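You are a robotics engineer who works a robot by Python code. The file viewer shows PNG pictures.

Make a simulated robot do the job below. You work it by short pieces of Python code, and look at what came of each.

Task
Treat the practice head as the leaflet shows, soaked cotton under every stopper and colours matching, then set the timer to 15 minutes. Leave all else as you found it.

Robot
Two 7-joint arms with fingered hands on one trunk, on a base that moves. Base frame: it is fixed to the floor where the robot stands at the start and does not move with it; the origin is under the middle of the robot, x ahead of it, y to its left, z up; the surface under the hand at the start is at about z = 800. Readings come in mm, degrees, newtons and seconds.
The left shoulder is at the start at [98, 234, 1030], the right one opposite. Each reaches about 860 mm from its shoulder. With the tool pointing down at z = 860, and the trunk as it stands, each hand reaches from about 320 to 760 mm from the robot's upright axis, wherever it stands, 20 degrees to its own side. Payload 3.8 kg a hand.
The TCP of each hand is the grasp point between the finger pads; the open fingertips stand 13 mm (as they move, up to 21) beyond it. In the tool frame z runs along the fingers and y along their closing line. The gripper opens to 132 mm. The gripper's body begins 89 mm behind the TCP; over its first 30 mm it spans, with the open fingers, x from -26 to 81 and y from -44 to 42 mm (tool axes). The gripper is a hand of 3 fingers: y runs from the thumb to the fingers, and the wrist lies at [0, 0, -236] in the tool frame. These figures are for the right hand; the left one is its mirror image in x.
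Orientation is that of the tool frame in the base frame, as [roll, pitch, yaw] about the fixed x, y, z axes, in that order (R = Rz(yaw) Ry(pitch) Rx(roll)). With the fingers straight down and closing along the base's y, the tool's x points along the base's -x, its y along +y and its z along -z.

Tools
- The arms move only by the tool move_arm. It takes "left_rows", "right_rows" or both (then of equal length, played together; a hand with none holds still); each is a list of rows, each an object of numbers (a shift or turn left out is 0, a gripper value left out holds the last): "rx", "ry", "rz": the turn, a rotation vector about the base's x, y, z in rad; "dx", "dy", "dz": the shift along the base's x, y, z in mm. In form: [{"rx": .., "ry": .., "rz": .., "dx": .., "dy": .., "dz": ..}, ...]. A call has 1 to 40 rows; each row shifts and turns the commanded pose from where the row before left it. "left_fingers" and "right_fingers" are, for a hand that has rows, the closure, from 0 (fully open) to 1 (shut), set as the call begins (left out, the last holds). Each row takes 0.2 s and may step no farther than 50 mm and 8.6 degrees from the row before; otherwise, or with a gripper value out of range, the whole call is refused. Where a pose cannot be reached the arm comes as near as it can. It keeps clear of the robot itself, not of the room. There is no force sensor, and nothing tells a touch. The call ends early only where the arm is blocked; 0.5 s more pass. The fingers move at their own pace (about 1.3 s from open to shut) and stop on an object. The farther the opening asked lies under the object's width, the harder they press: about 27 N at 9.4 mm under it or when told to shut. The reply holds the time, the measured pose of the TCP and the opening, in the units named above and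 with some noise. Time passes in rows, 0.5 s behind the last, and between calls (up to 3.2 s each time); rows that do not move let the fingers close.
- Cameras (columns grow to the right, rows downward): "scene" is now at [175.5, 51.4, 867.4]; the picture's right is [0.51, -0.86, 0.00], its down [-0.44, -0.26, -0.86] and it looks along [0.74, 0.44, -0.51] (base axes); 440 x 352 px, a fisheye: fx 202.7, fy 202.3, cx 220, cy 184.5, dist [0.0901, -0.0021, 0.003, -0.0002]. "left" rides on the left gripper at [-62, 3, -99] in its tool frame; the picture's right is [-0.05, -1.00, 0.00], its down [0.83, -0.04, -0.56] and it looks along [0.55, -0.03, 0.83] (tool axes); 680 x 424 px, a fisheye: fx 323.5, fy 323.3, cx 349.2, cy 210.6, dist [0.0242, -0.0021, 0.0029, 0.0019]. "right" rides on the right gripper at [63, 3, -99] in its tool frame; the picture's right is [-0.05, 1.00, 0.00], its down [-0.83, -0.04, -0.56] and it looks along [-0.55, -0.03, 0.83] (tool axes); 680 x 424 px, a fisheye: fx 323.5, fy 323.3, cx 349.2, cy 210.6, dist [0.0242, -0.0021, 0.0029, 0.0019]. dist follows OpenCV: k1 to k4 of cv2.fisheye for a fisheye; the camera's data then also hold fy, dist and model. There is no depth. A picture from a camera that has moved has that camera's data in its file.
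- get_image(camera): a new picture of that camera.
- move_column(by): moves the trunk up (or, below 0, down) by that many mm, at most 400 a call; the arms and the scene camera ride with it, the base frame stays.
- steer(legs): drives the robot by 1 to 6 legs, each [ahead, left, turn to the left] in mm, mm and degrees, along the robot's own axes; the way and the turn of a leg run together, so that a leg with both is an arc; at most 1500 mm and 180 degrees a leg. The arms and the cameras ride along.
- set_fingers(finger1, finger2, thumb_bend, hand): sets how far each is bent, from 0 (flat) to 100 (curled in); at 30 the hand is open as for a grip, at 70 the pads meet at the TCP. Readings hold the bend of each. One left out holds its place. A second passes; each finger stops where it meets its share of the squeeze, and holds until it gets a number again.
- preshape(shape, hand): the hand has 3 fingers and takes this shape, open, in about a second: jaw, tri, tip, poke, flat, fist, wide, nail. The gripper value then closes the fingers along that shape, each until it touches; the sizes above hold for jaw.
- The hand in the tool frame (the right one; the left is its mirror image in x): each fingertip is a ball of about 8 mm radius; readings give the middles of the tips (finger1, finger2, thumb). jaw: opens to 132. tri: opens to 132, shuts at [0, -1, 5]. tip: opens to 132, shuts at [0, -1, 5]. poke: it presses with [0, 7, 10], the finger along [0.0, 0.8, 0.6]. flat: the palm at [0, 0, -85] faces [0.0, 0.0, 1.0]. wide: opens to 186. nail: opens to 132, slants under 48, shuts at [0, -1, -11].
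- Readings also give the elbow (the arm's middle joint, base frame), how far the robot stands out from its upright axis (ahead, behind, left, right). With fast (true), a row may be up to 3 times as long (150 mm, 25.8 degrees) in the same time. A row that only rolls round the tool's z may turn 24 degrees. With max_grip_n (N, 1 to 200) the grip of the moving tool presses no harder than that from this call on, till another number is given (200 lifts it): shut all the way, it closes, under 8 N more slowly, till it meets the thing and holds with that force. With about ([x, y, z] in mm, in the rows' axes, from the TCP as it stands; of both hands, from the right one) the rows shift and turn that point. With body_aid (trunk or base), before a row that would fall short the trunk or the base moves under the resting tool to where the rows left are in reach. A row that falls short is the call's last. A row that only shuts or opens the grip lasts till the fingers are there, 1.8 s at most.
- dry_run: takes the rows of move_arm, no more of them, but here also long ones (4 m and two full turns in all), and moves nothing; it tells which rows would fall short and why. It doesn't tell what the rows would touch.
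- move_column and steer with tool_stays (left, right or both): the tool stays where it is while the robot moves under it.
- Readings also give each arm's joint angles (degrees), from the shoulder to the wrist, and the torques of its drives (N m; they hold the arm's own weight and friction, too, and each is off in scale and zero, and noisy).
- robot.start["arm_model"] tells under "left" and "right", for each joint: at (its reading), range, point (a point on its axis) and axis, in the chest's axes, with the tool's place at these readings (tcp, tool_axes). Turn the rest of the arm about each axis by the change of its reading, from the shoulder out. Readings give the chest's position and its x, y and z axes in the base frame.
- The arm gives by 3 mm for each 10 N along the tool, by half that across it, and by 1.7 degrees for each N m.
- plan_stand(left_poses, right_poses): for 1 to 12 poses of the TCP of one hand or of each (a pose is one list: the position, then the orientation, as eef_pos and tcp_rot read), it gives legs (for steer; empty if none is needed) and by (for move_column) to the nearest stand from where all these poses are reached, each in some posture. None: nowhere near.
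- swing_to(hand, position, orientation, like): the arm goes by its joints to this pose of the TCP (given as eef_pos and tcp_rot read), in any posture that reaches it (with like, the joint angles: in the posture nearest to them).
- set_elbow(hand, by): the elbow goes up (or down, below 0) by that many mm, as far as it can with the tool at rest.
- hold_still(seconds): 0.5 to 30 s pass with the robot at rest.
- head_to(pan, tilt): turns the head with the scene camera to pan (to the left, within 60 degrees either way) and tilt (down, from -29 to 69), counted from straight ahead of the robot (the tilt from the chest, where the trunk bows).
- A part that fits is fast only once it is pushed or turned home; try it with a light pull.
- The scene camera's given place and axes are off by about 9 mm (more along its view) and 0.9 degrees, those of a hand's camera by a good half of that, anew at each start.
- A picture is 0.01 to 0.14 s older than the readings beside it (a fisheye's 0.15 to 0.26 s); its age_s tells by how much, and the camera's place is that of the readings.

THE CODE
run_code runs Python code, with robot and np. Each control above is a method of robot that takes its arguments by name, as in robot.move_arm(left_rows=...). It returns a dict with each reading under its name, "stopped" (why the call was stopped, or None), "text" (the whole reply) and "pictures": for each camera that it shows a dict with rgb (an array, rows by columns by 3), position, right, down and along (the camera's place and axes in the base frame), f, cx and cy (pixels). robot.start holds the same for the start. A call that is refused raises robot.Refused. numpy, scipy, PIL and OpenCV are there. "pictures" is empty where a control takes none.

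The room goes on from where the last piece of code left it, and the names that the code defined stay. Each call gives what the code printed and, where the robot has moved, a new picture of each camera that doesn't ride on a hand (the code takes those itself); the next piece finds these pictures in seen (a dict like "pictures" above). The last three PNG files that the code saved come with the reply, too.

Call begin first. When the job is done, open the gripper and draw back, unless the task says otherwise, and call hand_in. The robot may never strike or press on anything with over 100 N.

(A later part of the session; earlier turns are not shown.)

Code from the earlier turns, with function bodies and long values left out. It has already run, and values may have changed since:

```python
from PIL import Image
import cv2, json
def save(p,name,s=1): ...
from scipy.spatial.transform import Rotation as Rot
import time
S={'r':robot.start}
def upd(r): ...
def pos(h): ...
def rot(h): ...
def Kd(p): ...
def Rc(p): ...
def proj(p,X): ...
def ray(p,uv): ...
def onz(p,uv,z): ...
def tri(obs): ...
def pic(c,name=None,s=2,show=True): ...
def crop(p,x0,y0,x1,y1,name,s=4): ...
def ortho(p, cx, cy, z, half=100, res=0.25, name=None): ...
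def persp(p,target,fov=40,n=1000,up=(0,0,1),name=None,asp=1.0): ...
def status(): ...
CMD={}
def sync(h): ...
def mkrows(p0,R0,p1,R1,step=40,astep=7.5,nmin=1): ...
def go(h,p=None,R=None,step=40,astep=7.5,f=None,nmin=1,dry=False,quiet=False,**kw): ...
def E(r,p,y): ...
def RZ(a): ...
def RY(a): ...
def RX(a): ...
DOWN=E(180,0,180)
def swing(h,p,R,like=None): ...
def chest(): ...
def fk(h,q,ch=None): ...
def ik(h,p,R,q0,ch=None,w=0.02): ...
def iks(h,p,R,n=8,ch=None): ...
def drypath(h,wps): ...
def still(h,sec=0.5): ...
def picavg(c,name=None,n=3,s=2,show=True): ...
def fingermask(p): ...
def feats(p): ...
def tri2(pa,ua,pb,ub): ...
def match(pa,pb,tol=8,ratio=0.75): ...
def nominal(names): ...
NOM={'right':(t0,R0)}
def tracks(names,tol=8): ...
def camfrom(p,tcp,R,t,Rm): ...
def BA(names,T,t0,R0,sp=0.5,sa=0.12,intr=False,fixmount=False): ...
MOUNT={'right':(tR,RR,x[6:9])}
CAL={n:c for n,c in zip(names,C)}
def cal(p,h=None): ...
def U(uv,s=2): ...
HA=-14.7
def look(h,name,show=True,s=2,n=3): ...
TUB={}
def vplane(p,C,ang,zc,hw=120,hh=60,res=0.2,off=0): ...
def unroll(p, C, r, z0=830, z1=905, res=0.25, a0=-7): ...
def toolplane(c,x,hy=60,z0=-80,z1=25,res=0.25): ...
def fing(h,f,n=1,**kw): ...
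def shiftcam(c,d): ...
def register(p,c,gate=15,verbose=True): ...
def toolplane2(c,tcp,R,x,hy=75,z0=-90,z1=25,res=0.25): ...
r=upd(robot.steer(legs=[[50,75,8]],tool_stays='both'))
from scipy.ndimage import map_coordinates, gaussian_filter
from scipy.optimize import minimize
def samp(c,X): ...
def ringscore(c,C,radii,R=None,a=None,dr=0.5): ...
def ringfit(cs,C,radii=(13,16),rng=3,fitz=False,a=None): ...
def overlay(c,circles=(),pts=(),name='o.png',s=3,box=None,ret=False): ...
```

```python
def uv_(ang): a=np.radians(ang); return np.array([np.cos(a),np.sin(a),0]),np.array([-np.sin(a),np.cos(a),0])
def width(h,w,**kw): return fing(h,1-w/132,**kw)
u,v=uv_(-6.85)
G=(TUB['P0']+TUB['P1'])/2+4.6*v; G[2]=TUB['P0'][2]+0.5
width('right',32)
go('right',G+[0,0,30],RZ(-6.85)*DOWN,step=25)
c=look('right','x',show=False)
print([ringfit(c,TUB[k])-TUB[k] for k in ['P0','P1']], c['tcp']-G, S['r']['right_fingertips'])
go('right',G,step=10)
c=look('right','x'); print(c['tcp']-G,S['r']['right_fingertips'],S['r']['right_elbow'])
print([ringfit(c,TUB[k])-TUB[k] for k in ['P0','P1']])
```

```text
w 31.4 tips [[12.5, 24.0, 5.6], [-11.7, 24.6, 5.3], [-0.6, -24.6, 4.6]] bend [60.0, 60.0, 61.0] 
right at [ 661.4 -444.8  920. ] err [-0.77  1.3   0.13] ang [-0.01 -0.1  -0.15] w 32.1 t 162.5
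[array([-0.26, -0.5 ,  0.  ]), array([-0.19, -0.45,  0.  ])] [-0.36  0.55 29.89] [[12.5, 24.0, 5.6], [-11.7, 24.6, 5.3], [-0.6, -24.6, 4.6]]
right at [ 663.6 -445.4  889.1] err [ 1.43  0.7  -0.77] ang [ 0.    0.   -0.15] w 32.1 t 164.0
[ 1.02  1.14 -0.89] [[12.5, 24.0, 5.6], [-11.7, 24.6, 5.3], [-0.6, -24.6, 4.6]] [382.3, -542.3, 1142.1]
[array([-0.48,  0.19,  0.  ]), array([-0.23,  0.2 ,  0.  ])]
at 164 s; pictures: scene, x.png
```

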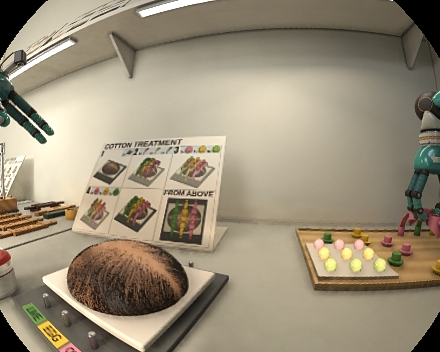

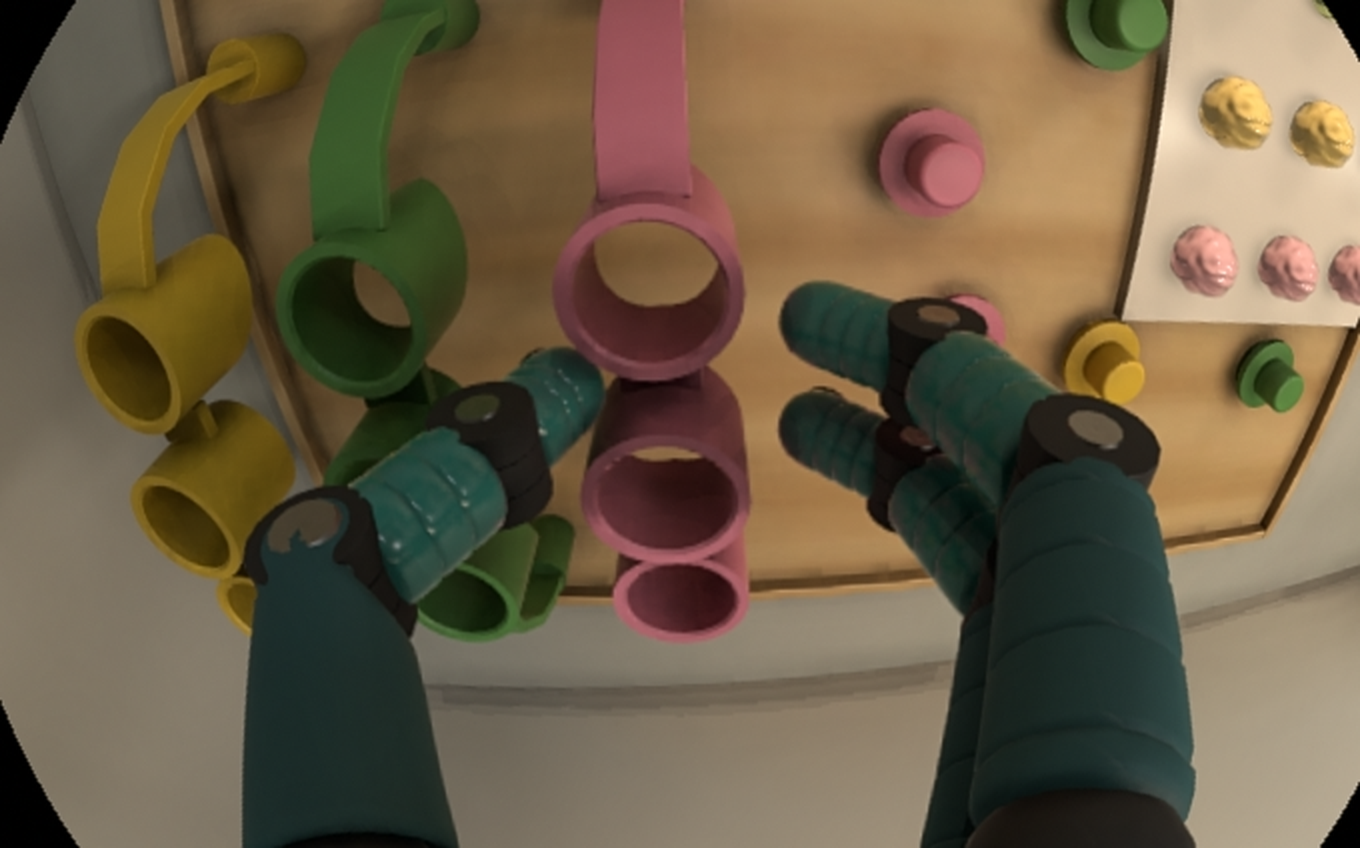

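```python
go('right',CMD['right'][0]+[-1.2,-0.9,0]); 
fing('right',1,max_grip_n=5)
c=look('right','x',show=False); print([ringfit(c,TUB[k])-TUB[k] for k in ['P0','P1','P2']],c['tcp']-G,S['r']['right_fingertips'],S['r']['right_gripper_width'])
fing('right',1,max_grip_n=15)
c=look('right','x'); print([ringfit(c,TUB[k])-TUB[k] for k in ['P0','P1','P2']],c['tcp']-G,S['r']['right_fingertips'],S['r']['right_gripper_width'])
```

```text
right at [ 659.7 -447.   889.6] err [-1.27  0.   -0.27] ang [-0.01 -0.1  -0.15] w 32.1 t 164.9
w 16.8 tips [[11.9, 17.8, 5.4], [-12.3, 18.1, 5.4], [-0.2, -15.9, 4.2]] bend [64.0, 64.0, 66.0] 
[array([-1.94,  1.17,  0.  ]), array([-1.62,  1.18,  0.  ]), array([-1.8 ,  0.88,  0.  ])] [-2.08 -1.25 -0.25] [[12.7, 16.8, 5.1], [-11.7, 18.1, 4.9], [-0.2, -16.4, 5.3]] 15.7
w 14.9 tips [[12.7, 16.8, 5.1], [-11.7, 15.5, 4.3], [-0.7, -14.8, 4.2]] bend [65.0, 65.0, 66.0] 
[array([-2.2,  0.6,  0. ]), array([-1.86,  0.59,  0.  ]), array([-2.07,  0.71,  0.  ])] [-2.07 -1.38  0.06] [[12.5, 16.3, 5.1], [-11.7, 15.5, 4.3], [0.6, -14.2, 5.2]] 15.0
at 168 s; pictures: scene, x.png
```

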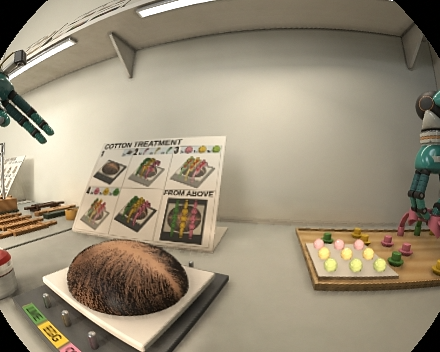

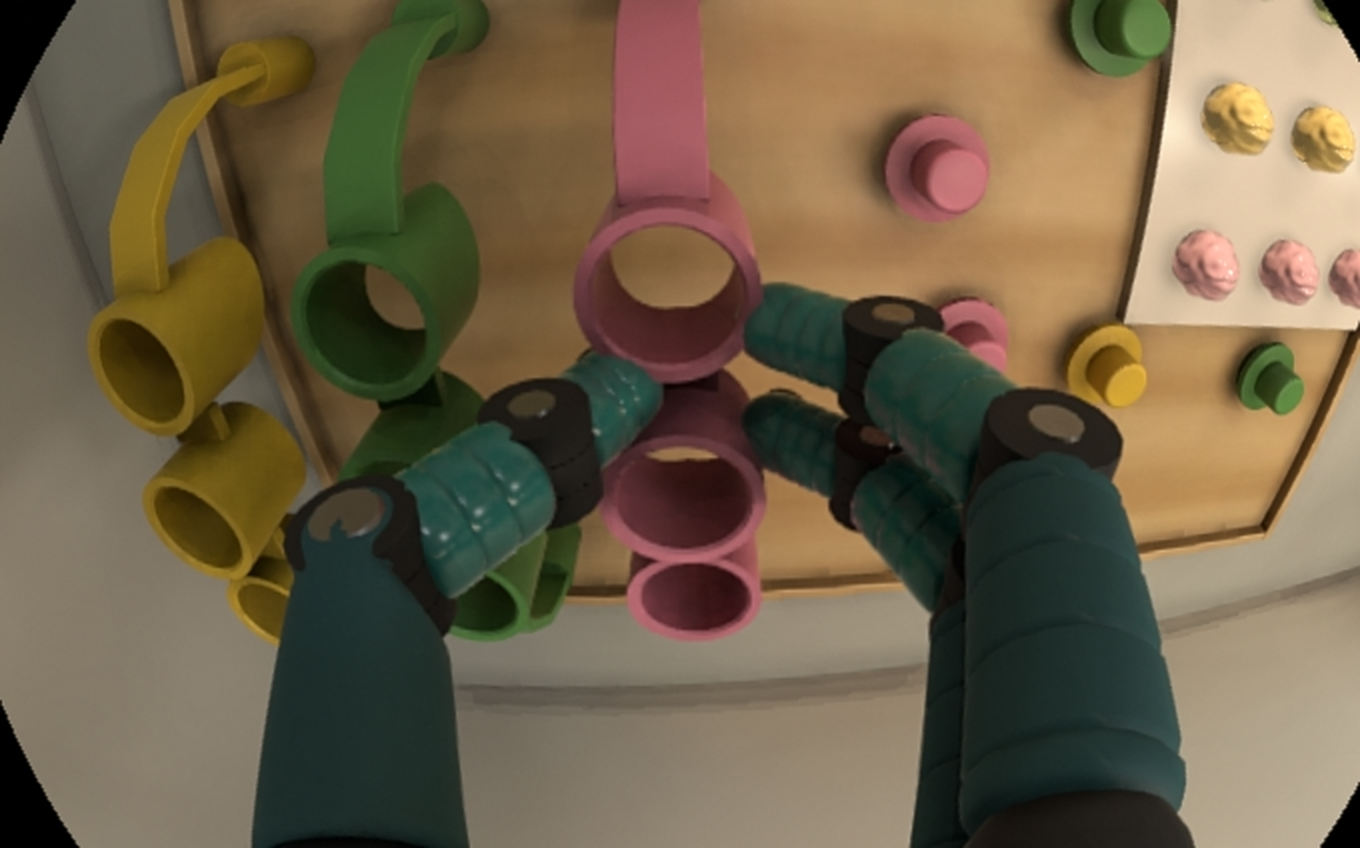

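```python
def intool(c,X): return c['R'].inv().apply(np.array(X)-c['tcp'])
def toworld(c,X): return c['tcp']+c['R'].apply(X)
HT=[intool(c,ringfit(c,TUB[k])) for k in ['P0','P1','P2']]; print(HT)
go('right',CMD['right'][0]+[0,0,20],step=7)
c=look('right','x',show=False); print([intool(c,ringfit(c,toworld(c,h))) for h in HT],S['r']['right_gripper_width'])
go('right',CMD['right'][0]+[0,0,95],step=20)
c=look('right','x'); print([intool(c,ringfit(c,toworld(c,h))) for h in HT],S['r']['right_gripper_width'])
```

```text
[array([19.41, -2.7 ,  0.57]), array([-19.03,  -2.59,  -7.5 ]), array([-56.93,  -2.48,   0.57])]
right at [ 661.1 -446.1  908.8] err [ 0.13  0.9  -1.07] ang [ 0.1  -0.01 -0.15] w 13.9 t 168.8
[array([19.24, -3.67,  0.57]), array([-18.21,  -3.86,  -7.5 ]), array([-55.39,  -3.58,   0.57])] 13.9
right at [ 662.7 -445.7 1003.1] err [ 1.73  1.3  -1.77] ang [ 0.09 -0.11 -0.15] w 13.9 t 170.6
[array([19.23, -3.71,  0.57]), array([-18.18,  -3.86,  -7.5 ]), array([-55.35,  -3.56,   0.57])] 13.9
at 171 s; pictures: scene, x.png
```

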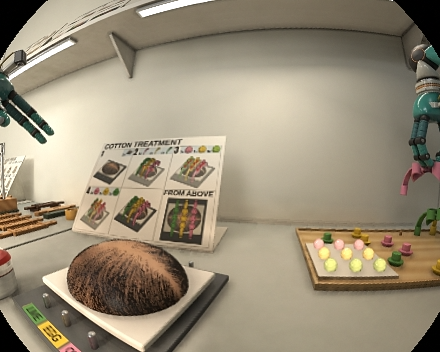

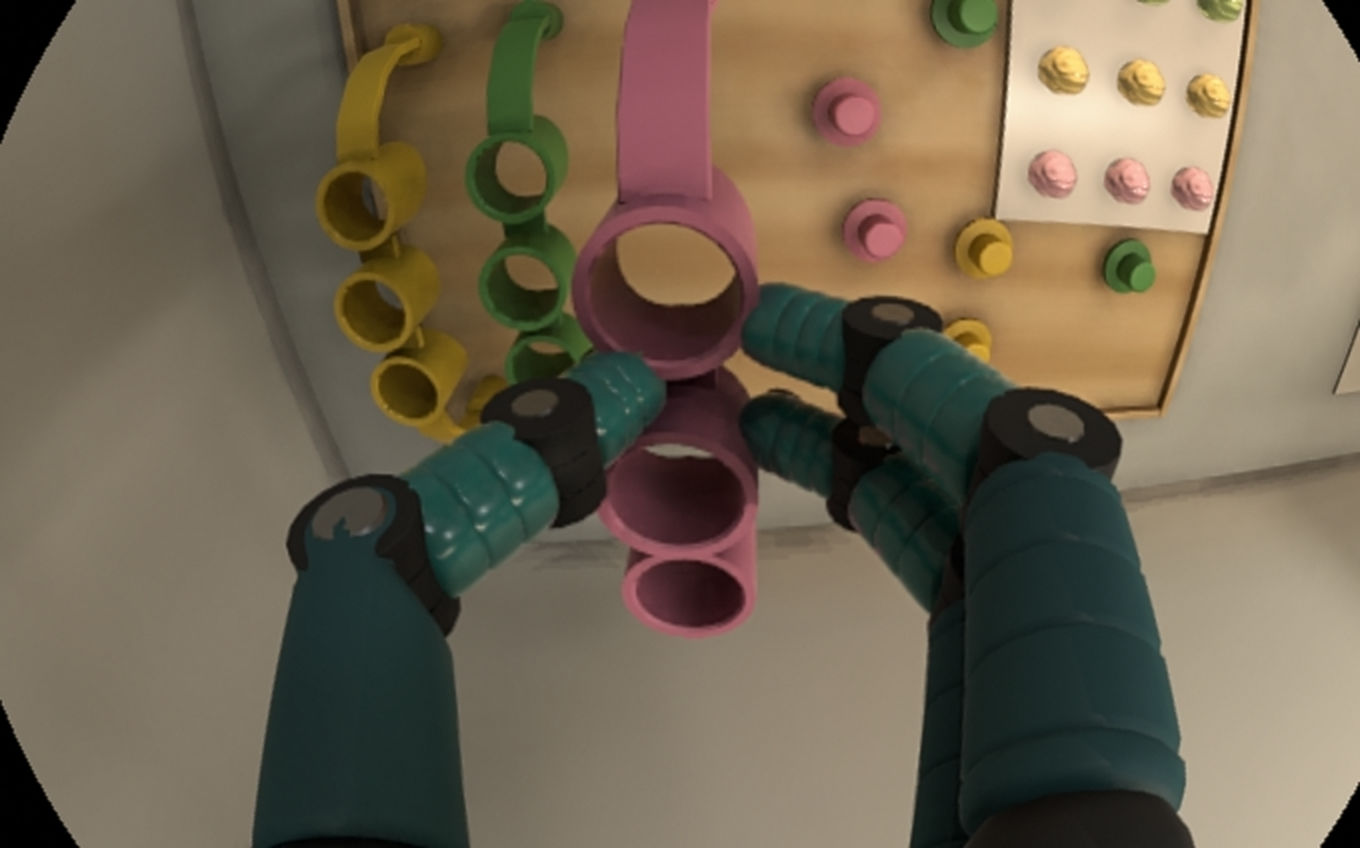

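```python
go('right',[560,-200,1010],RZ(-10)*DOWN,step=30)
go('right',[470,60,985],RZ(-14.7)*DOWN,step=30)
LO=([520,240,985],RZ(-95)*RY(-68)*DOWN)
drypath('left',[LO]); o=iks('left',*LO); status()
```

```text
right at [ 560.  -198.4 1008.3] err [ 0.   1.6 -1.7] ang [ 0.12  0.08 -0.  ] w 14.3 t 173.4
right at [470.8  61.1 984.4] err [ 0.8  1.1 -0.6] ang [ 0.05 -0.22  0.  ] w 14.3 t 175.9
every row is in reach
[ 120.   86. -113.   80.    0.   83.  160.] 12 [ 256.3   453.31 1171.02]
[ 120.   86. -113.   80.    0.   83.  160.] 12 [ 256.3   453.31 1171.01]
[ 120.   86. -113.   80.    0.   83.  160.] 12 [ 256.3   453.31 1171.01]
[  61.   63.   -7.   79.  -48.  100. -161.] 11 [256.33 444.47 976.89]
[  61.   63.   -7.   79.  -48.  100. -161.] 11 [256.33 444.47 976.89]
[  61.   63.   -7.   79.  -48.  100. -161.] 11 [256.32 444.47 976.9 ]
[ 139.   78. -146.   79. -164.  -85.  -33.] 0 [ 280.09  422.06 1218.73]
left [498.0, 330.5, 1050.2] [179.9, 45.2, 120.0] w 131.8 jaw q [4.5, 109.3, 29.8, 94.6, -34.7, 69.2, -148.2]
right [470.8, 61.1, 984.4] [179.9, 0.2, 165.3] w 14.3 jaw q [130.9, 32.3, -74.9, 92.8, 107.5, -92.2, 22.7]
clock 175.9 stopped None base [62.5, -73.7, 8.2] trunk [-386.0, 95.0]
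at 176 s; pictures: scene
```

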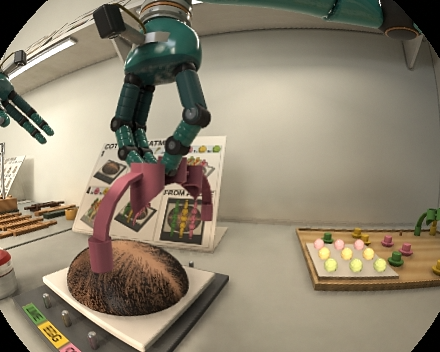

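```python
go('left',*LO,step=30); print(S['r']['left_elbow'],S['r']['left_joint angles'])
def pair(name,show=True):
    still('right'); pl=picavg('left',name+'L',show=show); pr=picavg('right',name+'R',show=False)
    cl,d=register(pl,cal(pl)); cr,d=register(pr,cal(pr))
    t,Rm,_=MOUNT['right']; R=Rot.from_matrix(Rc(cr).T)*Rm.inv(); tcp=cr['position']-R.apply(t)
    for q in (cl,cr): q['tcp']=tcp;q['R']=R
    CAL[name+'L']=cl;CAL[name+'R']=cr
    print('true tcp',tcp,R.as_euler('xyz',degrees=True))
    return cl,cr
pair('h0')
go('right',[470,60,985],RZ(30)*DOWN); pair('h1')
go('right',[480,50,985],RZ(-60)*DOWN); pair('h2')
```

```text
left at [519.6 239.  984.8] err [-0.4 -1.  -0.2] ang [-0.29  0.1   0.11] w 131.8 t 178.9
[258.1, 449.9, 978.5] [61.3, 64.7, -8.7, 79.4, -46.1, 98.9, -161.0]
reg n 202 inl 177 med 0.31 d [-0.4  -0.19 -0.24 -0.02 -0.13 -0.04]
reg n 84 inl 76 med 0.22 d [-0.15 -0.36 -1.88  0.01 -0.18  0.15]
true tcp [471.05  60.8  983.  ] [179.88   0.01 165.42]
right at [469.9  62.1 984.6] err [-0.1  2.1 -0.4] ang [ 0.12  0.19 -0.1 ] w 14.3 t 180.9
reg n 191 inl 166 med 0.34 d [-0.02 -0.05 -0.07 -0.04 -0.07 -0.05]
reg n 267 inl 246 med 0.19 d [ 0.47 -0.19 -0.13 -0.02 -0.07  0.1 ]
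true tcp [470.68  61.22 984.42] [ 179.89   -0.07 -150.25]
right at [479.9  52.2 984.5] err [-0.1  2.2 -0.5] ang [ 0.21  0.24 -0.1 ] w 14.3 t 184.1
reg n 194 inl 174 med 0.31 d [-0.21 -0.13 -0.13 -0.04 -0.08 -0.03]
reg n 118 inl 113 med 0.22 d [-0.21 -1.01 -0.04  0.1  -0.18  0.04]
true tcp [480.04  51.28 984.21] [179.84  -0.29 120.08]
at 185 s; pictures: scene, h0L.png, h1L.png, h2L.png
```

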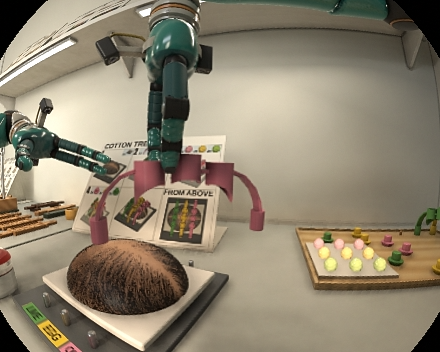

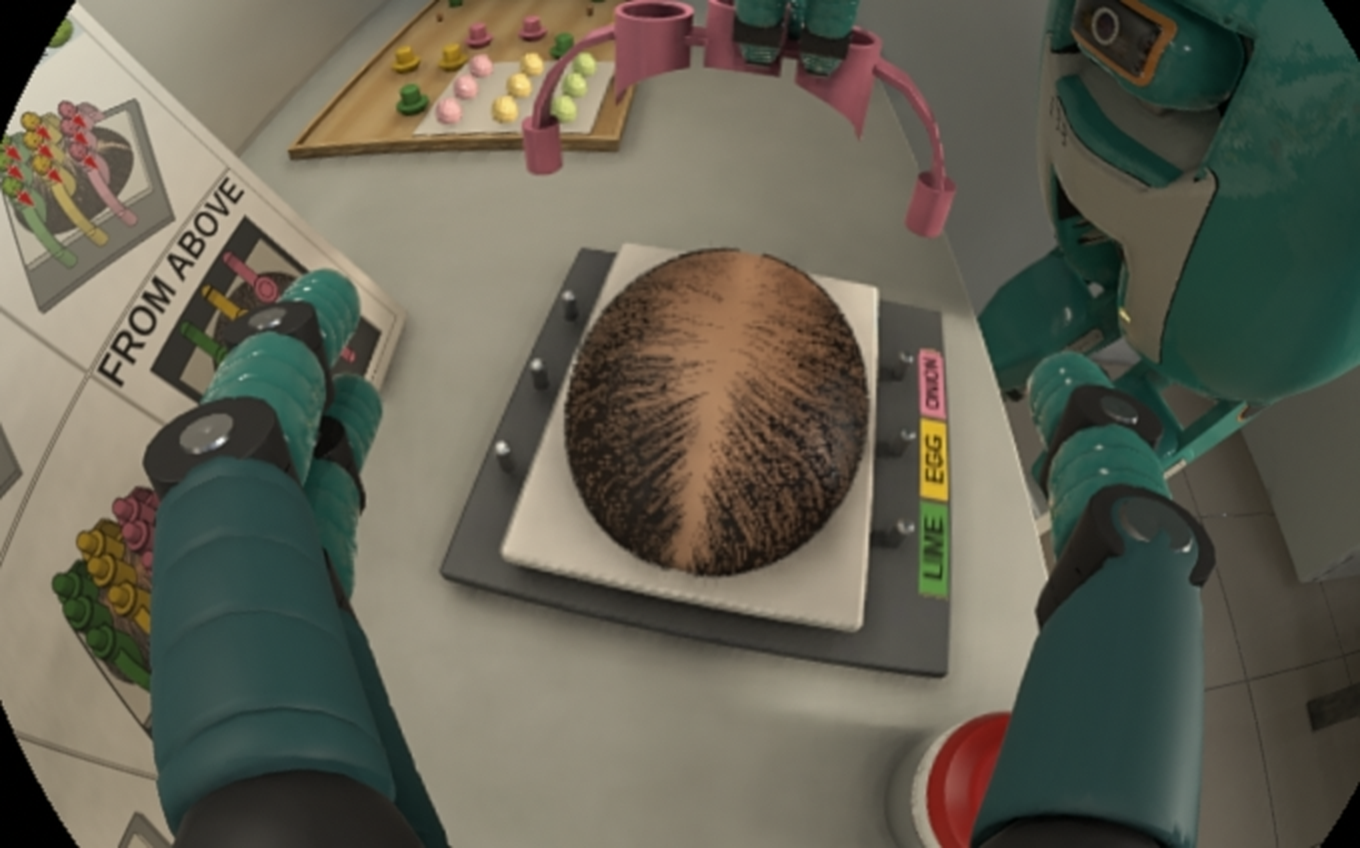

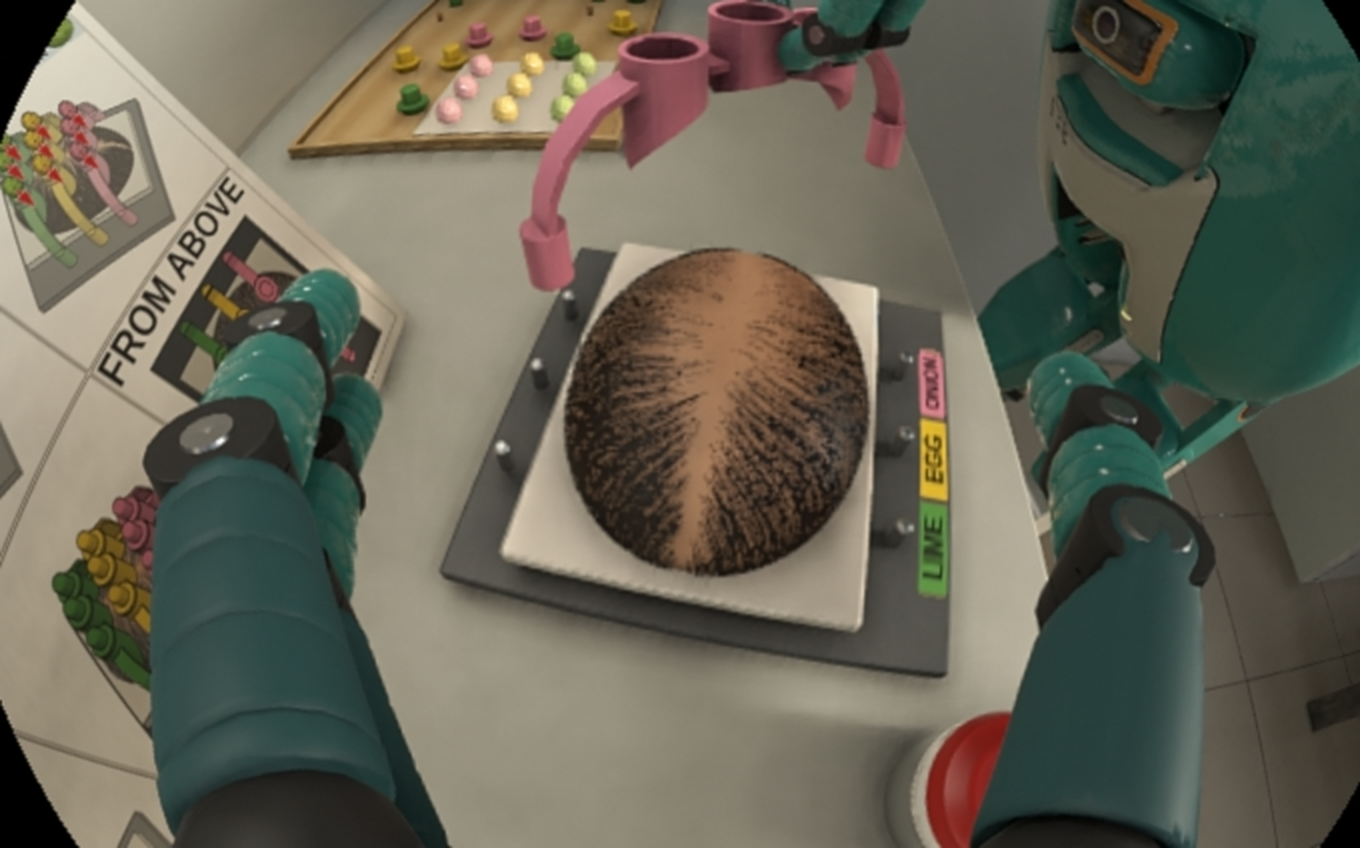

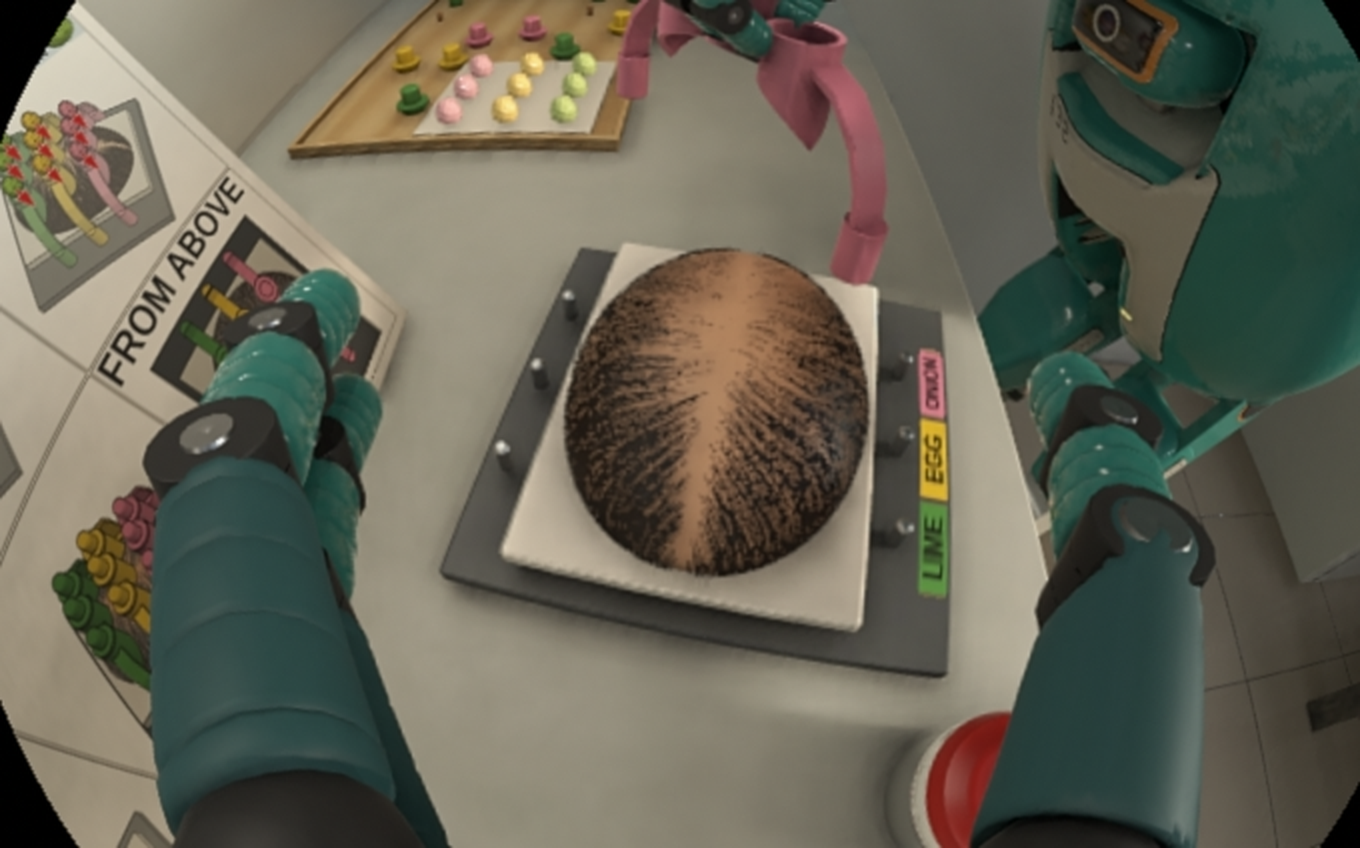

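```python
AH={'P':(92.5,84.5),'G':(92.5,84.5),'Y':(99.7,92.8)}
def archedges(c,o,R,col,rf=8.5,dH=0,rims=True,feet=True,span=92):
    # returns points and normals (3D)
    P=[];N=[]; cam=R.inv().apply(c['position']-o)
    if feet:
        for sx in (-span,span):
            d=cam[:2]-[sx,0]; a0=np.arctan2(d[1],d[0]); al=np.arccos(rf/np.linalg.norm(d))
            for s in (-1,1):
                n=np.array([np.cos(a0+s*al),np.sin(a0+s*al),0])
                for z in np.arange(2,21,2.): P.append(np.array([sx,0,z])+rf*n);N.append(n)
            for a in a0+np.linspace(-1.2,1.2,13):
                n=np.array([np.cos(a),np.sin(a),0]); P.append(np.array([sx,0,0])+rf*n); N.append(0.5*n+[0,0,-0.85])
    if rims:
        for x,z in ((-38,AH[col][1]),(0,AH[col][0]),(38,AH[col][1])):
            for r in (13,16):
                for a in np.radians(np.arange(0,360,15.)):
                    n=np.array([np.cos(a),np.sin(a),0]); P.append(np.array([x,0,z+dH])+r*n);N.append(n)
    return o+R.apply(np.array(P)),R.apply(np.array(N))
def edgescore(c,P,N,dr):
    g=samp(c,P+N*dr)-samp(c,P-N*dr); return np.sqrt(np.linalg.norm(g,axis=1)+1).sum()
def archfit(views,o0,R0_,col,tool=True,free=False,search=True):
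    def pose(x,c):
        o=o0+x[:3]; R=R0_*Rot.from_euler('xyz',x[3:6],degrees=True)
        o=o+R0_.apply([0,0,85])-R.apply([0,0,85])
        return (c['tcp']+c['R'].apply(o),c['R']*R) if (tool and c is not None) else (o,R)
    def f(x,dr):
        s=0
        for c,ri,fe in views:
            o,R=pose(x,c); P,N=archedges(c,o,R,col,rf=AP['rf']+(x[6] if free else 0),dH=AP['dH']+(x[7] if free else 0),rims=ri,feet=fe,span=92+(x[8] if free else 0))
            s+=edgescore(c,P,N,dr*np.linalg.norm(c['position']-o)/300)
        return -s
    x=np.zeros(9 if free else 6)
    if search:
        best=min((f(np.r_[0,0,0,a,b,0,x[6:]],2.),a,b) for a in np.arange(-8,8.1,1) for b in np.arange(-2,2.1,1)); x[3:5]=best[1:]
    for dr,st in ((2,1),(0.8,.5),(0.6,.2)):
        s=minimize(f,x,args=(dr,),method='Nelder-Mead',options=dict(xatol=.02,fatol=.02,maxfev=700,initial_simplex=np.r_[[x],x+st*np.eye(len(x))])); x=s.x
    print('fit',x,round(s.fun,1)); return pose(x,None)
def archshow(cs,o,R,col,tool=True,name='o.png',s=3):
    ims=[]
    for c in cs:
        oo,RR_=(c['tcp']+c['R'].apply(o),c['R']*R) if tool else (o,R)
        P,N=archedges(c,oo,RR_,col,rf=AP['rf'],dH=AP['dH']); uv=proj(c,P)
        im=np.array(Image.fromarray(c['rgb']).resize((680*s,424*s),Image.BICUBIC))
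        for q in (uv+.5)*s-.5: cv2.circle(im,(int(round(q[0]*16)),int(round(q[1]*16))),12,(0,255,255),-1,cv2.LINE_AA,4)
        m=(uv.min(0)+uv.max(0))/2; x0=int(np.clip(m[0]-125,0,430)*s); y0=int(np.clip(m[1]-90,0,244)*s); ims.append(im[y0:y0+180*s,x0:x0+250*s])
    while len(ims)%2: ims.append(0*ims[0])
    Image.fromarray(np.concatenate([np.concatenate(ims[i:i+2],1) for i in range(0,len(ims),2)],0)).save(name)
AP=dict(rf=8.5,dH=0)
o0=np.array([-19,-3.7,85.]); Rin0=DOWN.inv()
V=[(CAL['h%dL'%i],False,True) for i in range(3)]+[(CAL['h0R'],True,False)]
t=time.time(); oh,Rh=archfit(V,o0,Rin0,'P',free=True); print(oh,time.time()-t)
archshow([v[0] for v in V],oh,Rh,'P')
```

```text
fit [ 0.43  0.18 -0.88  2.98  0.39 -0.52  0.41 -1.05  0.49] -2074.3
[-18.03   0.9   84.  ] 3.688340663909912
at 185 s; pictures: o.png
```

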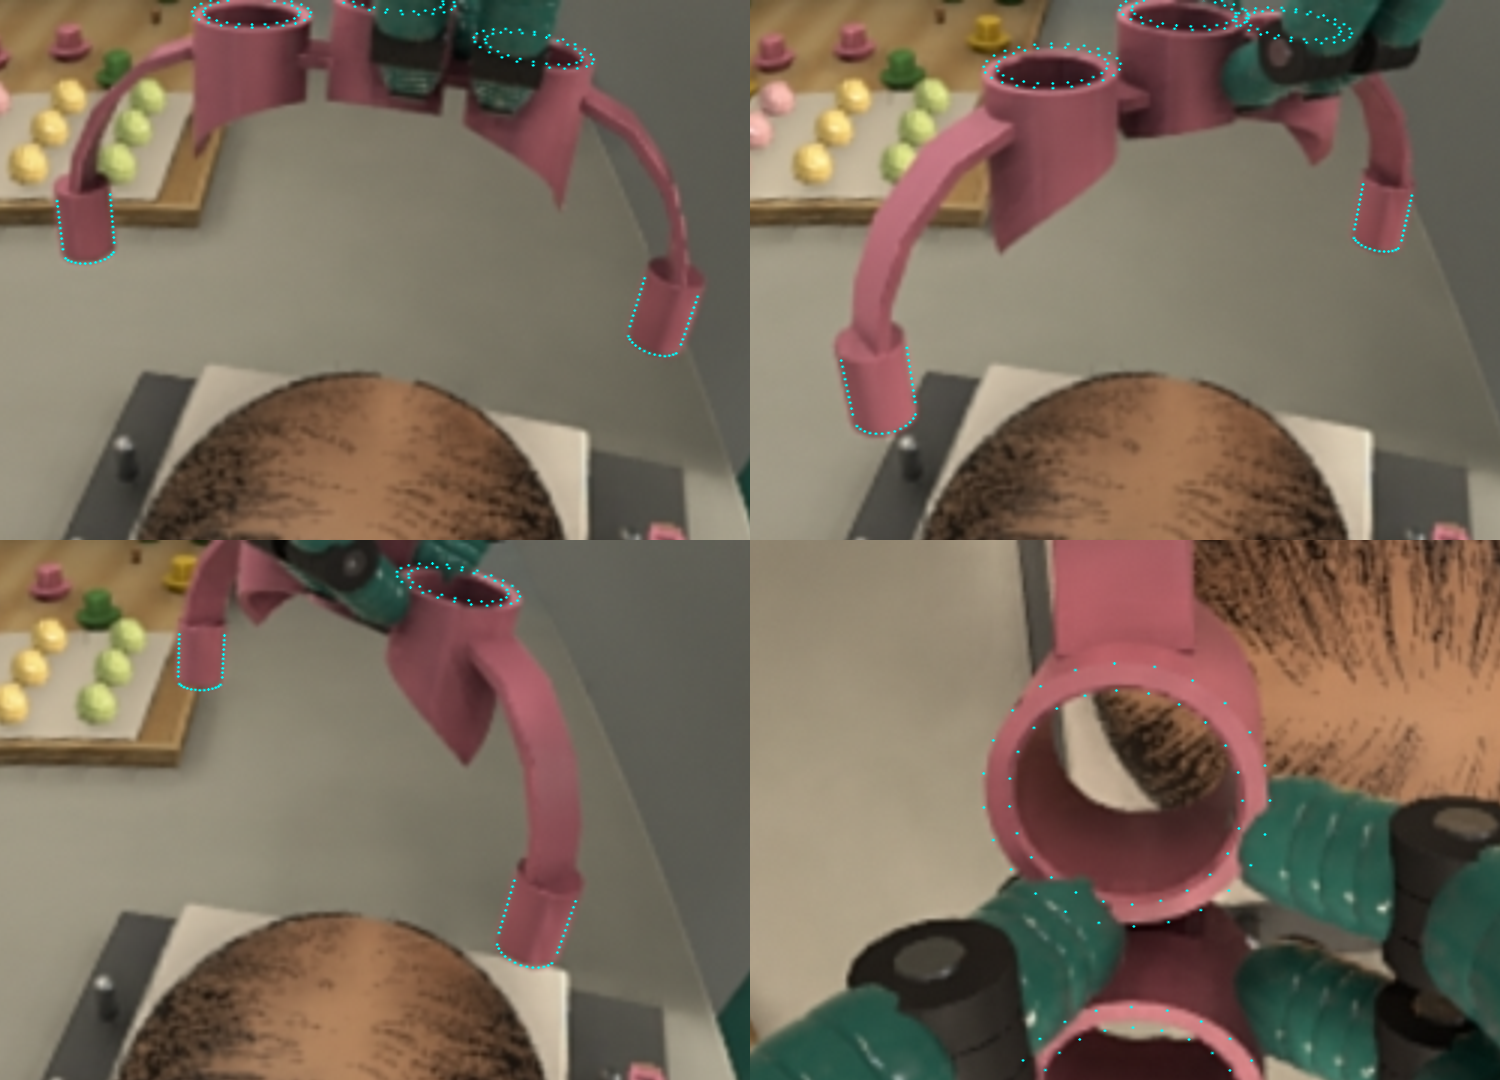

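```python
AP=dict(rf=8.9,dH=-1)
oh2,Rh2=archfit([(CAL['h%dL'%i],False,True) for i in range(3)],oh,Rh,'P',search=False)
for o_,R_ in ((oh,Rh),(oh2,Rh2)): print(o_+R_.apply([[-92,0,0],[92,0,0]]))
HC=np.array([494.7,127.25,0]); uH,vH=uv_(HA)
SEAT={'P':HC-50*vH,'Y':HC,'G':HC+50*vH}
def archtool(col,z,oh,Rh,dxy=(0,0),dyaw=0):
    R=RZ(HA+dyaw)*Rh.inv(); return SEAT[col]+[dxy[0],dxy[1],z]-R.apply(oh),R
P,R=archtool('P',900,oh,Rh); go('right',P,R)
P,R=archtool('P',838,oh,Rh); go('right',P,R,step=15)
def feeterr(c,col,oh,Rh):
    F=toworld(c,oh+Rh.apply([[-92,0,0],[92,0,0]])); Pg=SEAT[col]+np.outer([-92,92],uH)
    e=F-Pg; out=np.stack([e@uH,e@vH,F[:,2]],1); print('feet err (along, across, z): near',out[0],'far',out[1]); return out
cl,cr=pair('h3'); feeterr(cr,'P',oh,Rh)
archshow([cl,cr],oh,Rh,'P')
```

```text
fit [-0.02 -2.47  0.09  1.97 -0.07  0.06] -1028.3
[[  73.97    1.74   83.37]
 [-110.02    0.06   84.63]]
[[  73.82    2.09   83.37]
 [-110.17    0.61   84.41]]
right at [465.3  88.8 983.6] err [ 0.44  2.01 -0.22] ang [ 0.29 -0.01  0.06] w 14.3 t 186.5
right at [464.9  88.9 921.6] err [ 0.04  2.11 -0.22] ang [ 0.29 -0.01 -0.04] w 14.3 t 188.0
reg n 192 inl 167 med 0.3 d [-0.54 -0.17 -0.14 -0.01 -0.12  0.06]
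reg n 100 inl 91 med 0.25 d [-0.44  0.3  -0.47 -0.14 -0.11  0.02]
true tcp [464.56  88.76 920.74] [-177.18    0.42  165.85]
feet err (along, across, z): near [ -0.72   2.05 836.84] far [ -0.72   2.09 837.01]
at 188 s; pictures: scene, h3L.png, o.png
```

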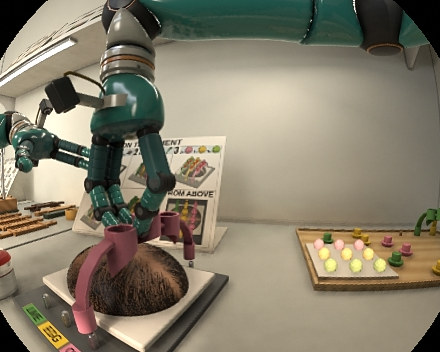

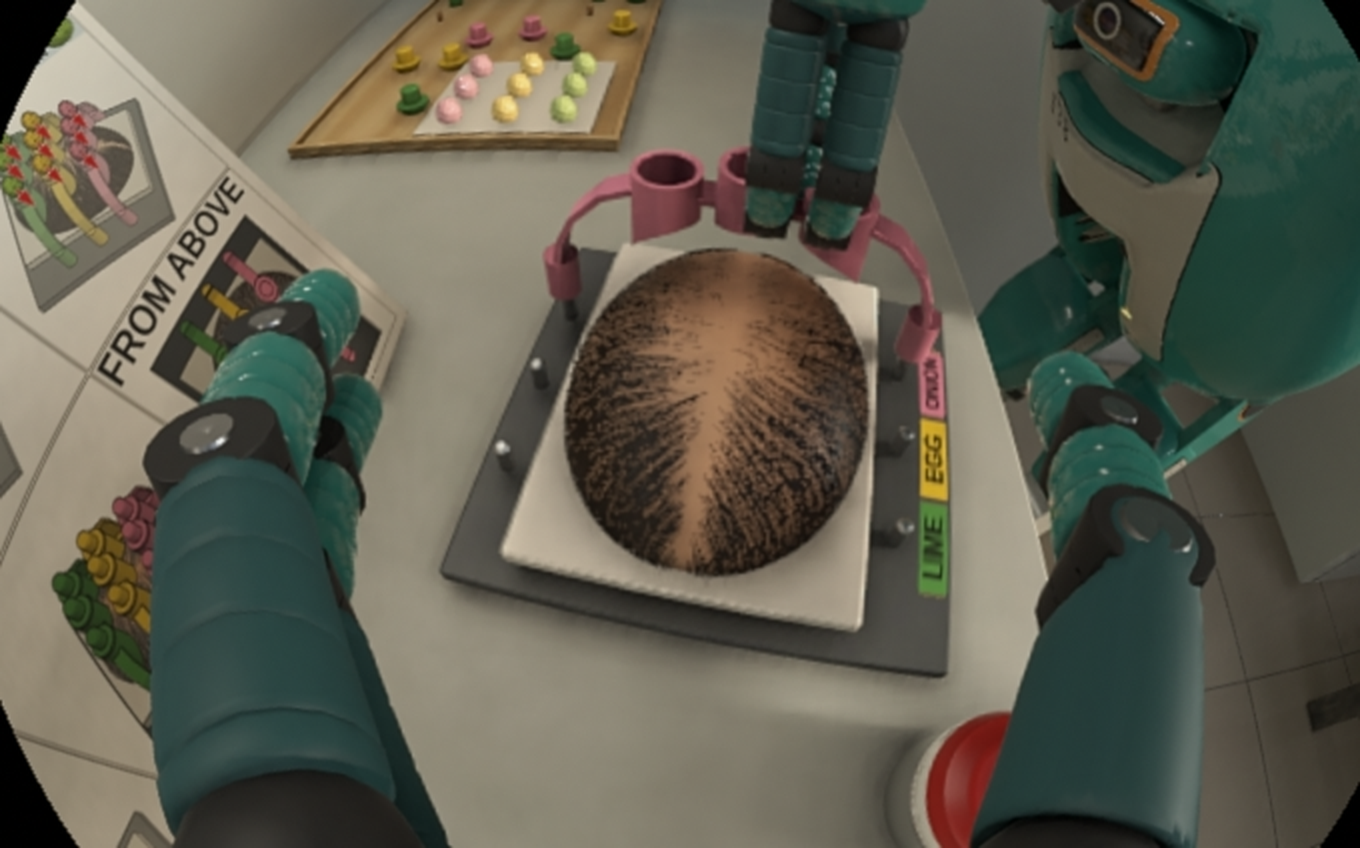

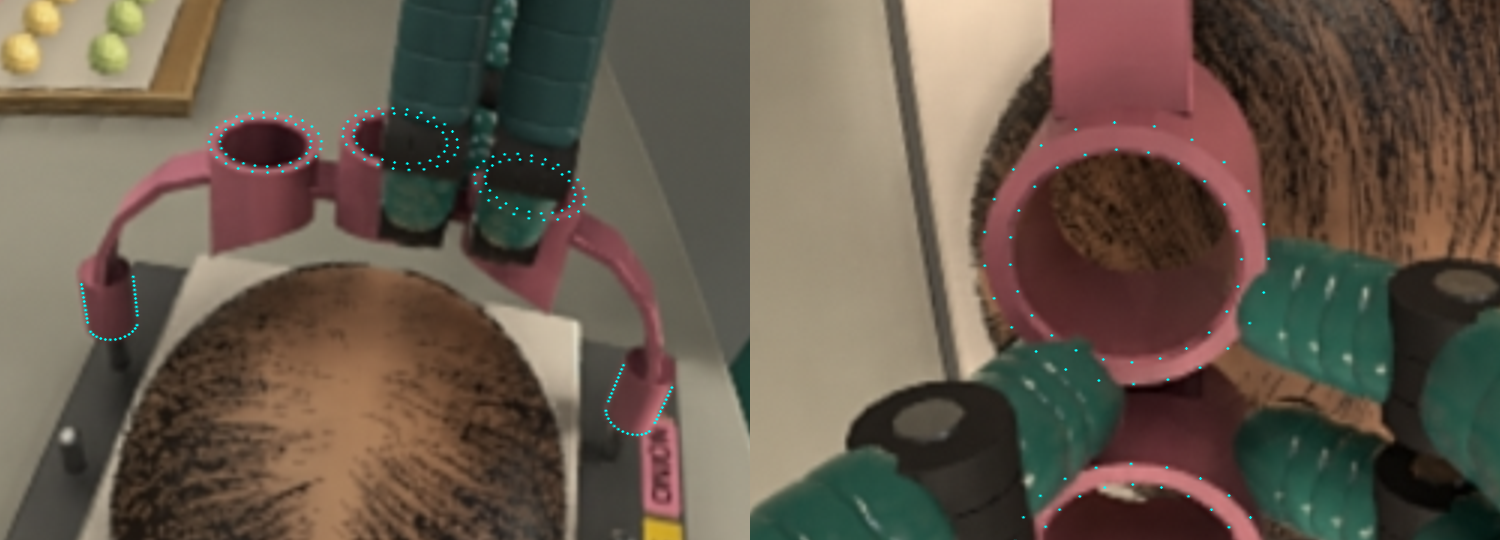

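```python
oh=(oh+oh2)/2
def nudge(e,dz=0,gain=1):
    m=e.mean(0); dy=-np.degrees((e[1,1]-e[0,1])/184)
    P,R=CMD['right']
    go('right',P-gain*(m[0]*uH+m[1]*vH)+[0,0,dz],RZ(gain*dy)*R,step=4)
e=feeterr(cr,'P',oh,Rh); nudge(e,-4)
cl,cr=pair('h4',show=False); e=feeterr(cr,'P',oh,Rh)
```

```text
feet err (along, across, z): near [ -0.65   2.28 836.89] far [ -0.65   2.32 837.06]
right at [463.8  86.1 917.6] err [-1.1   1.7  -0.22] ang [ 0.19  0.02 -0.13] w 14.3 t 189.1
reg n 198 inl 174 med 0.33 d [-0.53 -0.04 -0.14 -0.04 -0.12  0.04]
reg n 97 inl 91 med 0.21 d [-0.51  1.53  0.34 -0.08 -0.07 -0.03]
true tcp [463.62  87.11 917.58] [-177.12    0.34  165.7 ]
feet err (along, across, z): near [ -1.25   0.55 833.82] far [ -1.25   0.1  833.75]
at 190 s; pictures: scene
```

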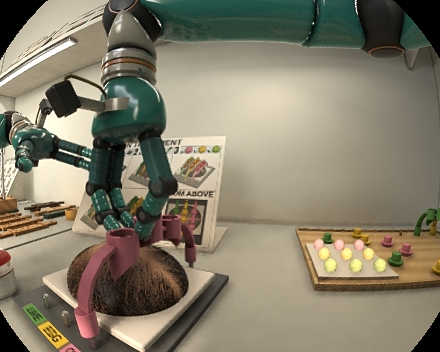

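```python
nudge(e,-2,0.8)
cl,cr=pair('h5',show=False); e=feeterr(cr,'P',oh,Rh)
def slip(cr,col,oh,Rh):
    out=[]
    for x,z in ((-38,AH[col][1]),(0,AH[col][0]),(38,AH[col][1])):
        X=toworld(cr,oh+Rh.apply([x,0,z+AP['dH']])); out.append(intool(cr,ringfit(cr,X,rng=1.5))[:2])
    print('rings in tool',np.round(np.ravel(out),1),'w',S['r']['right_gripper_width'],'tq',S['r']['right_joint torques'])
slip(cr,'P',oh,Rh)
if np.abs(e[:,:2]).max()<1.0:
    go('right',CMD['right'][0]+[0,0,-6],step=2)
    cl,cr=pair('h6'); e=feeterr(cr,'P',oh,Rh); slip(cr,'P',oh,Rh); archshow([cl,cr],oh,Rh,'P')
```

```text
right at [466.5  85.7 915.5] err [ 0.7   1.8  -0.32] ang [ 0.19  0.02 -0.24] w 14.3 t 190.1
reg n 198 inl 175 med 0.32 d [-0.54 -0.2   0.01 -0.   -0.11  0.04]
reg n 96 inl 87 med 0.25 d [-1.63  0.18 -1.15 -0.03 -0.24  0.02]
true tcp [465.01  85.85 914.34] [-177.2     0.54  165.8 ]
feet err (along, across, z): near [  0.7   -0.33 830.33] far [  0.7   -0.47 830.88]
rings in tool [ 19.3  -3.3 -18.6  -4.  -56.1  -3.7] w 14.3 tq [17.1, 4.04, 5.66, -1.29, -0.07, -0.12, 0.03]
right at [465.7  85.1 911.5] err [-0.1   1.2   1.68] ang [ 0.19  0.02 -0.24] w 14.3 t 191.6
reg n 200 inl 177 med 0.33 d [-0.39 -0.41 -0.44 -0.04 -0.1  -0.01]
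reg n 98 inl 86 med 0.21 d [-0.7   0.23 -0.19 -0.03 -0.19  0.12]
true tcp [464.84  85.75 911.13] [-177.29    0.49  165.86]
feet err (along, across, z): near [  0.48  -0.42 827.19] far [  0.48  -0.35 827.57]
rings in tool [ 19.3  -2.9 -18.9  -3.8 -56.7  -3.7] w 14.3 tq [14.81, 3.67, 3.42, -1.05, -0.46, -0.16, 0.07]
at 192 s; pictures: scene, h6L.png, o.png
```

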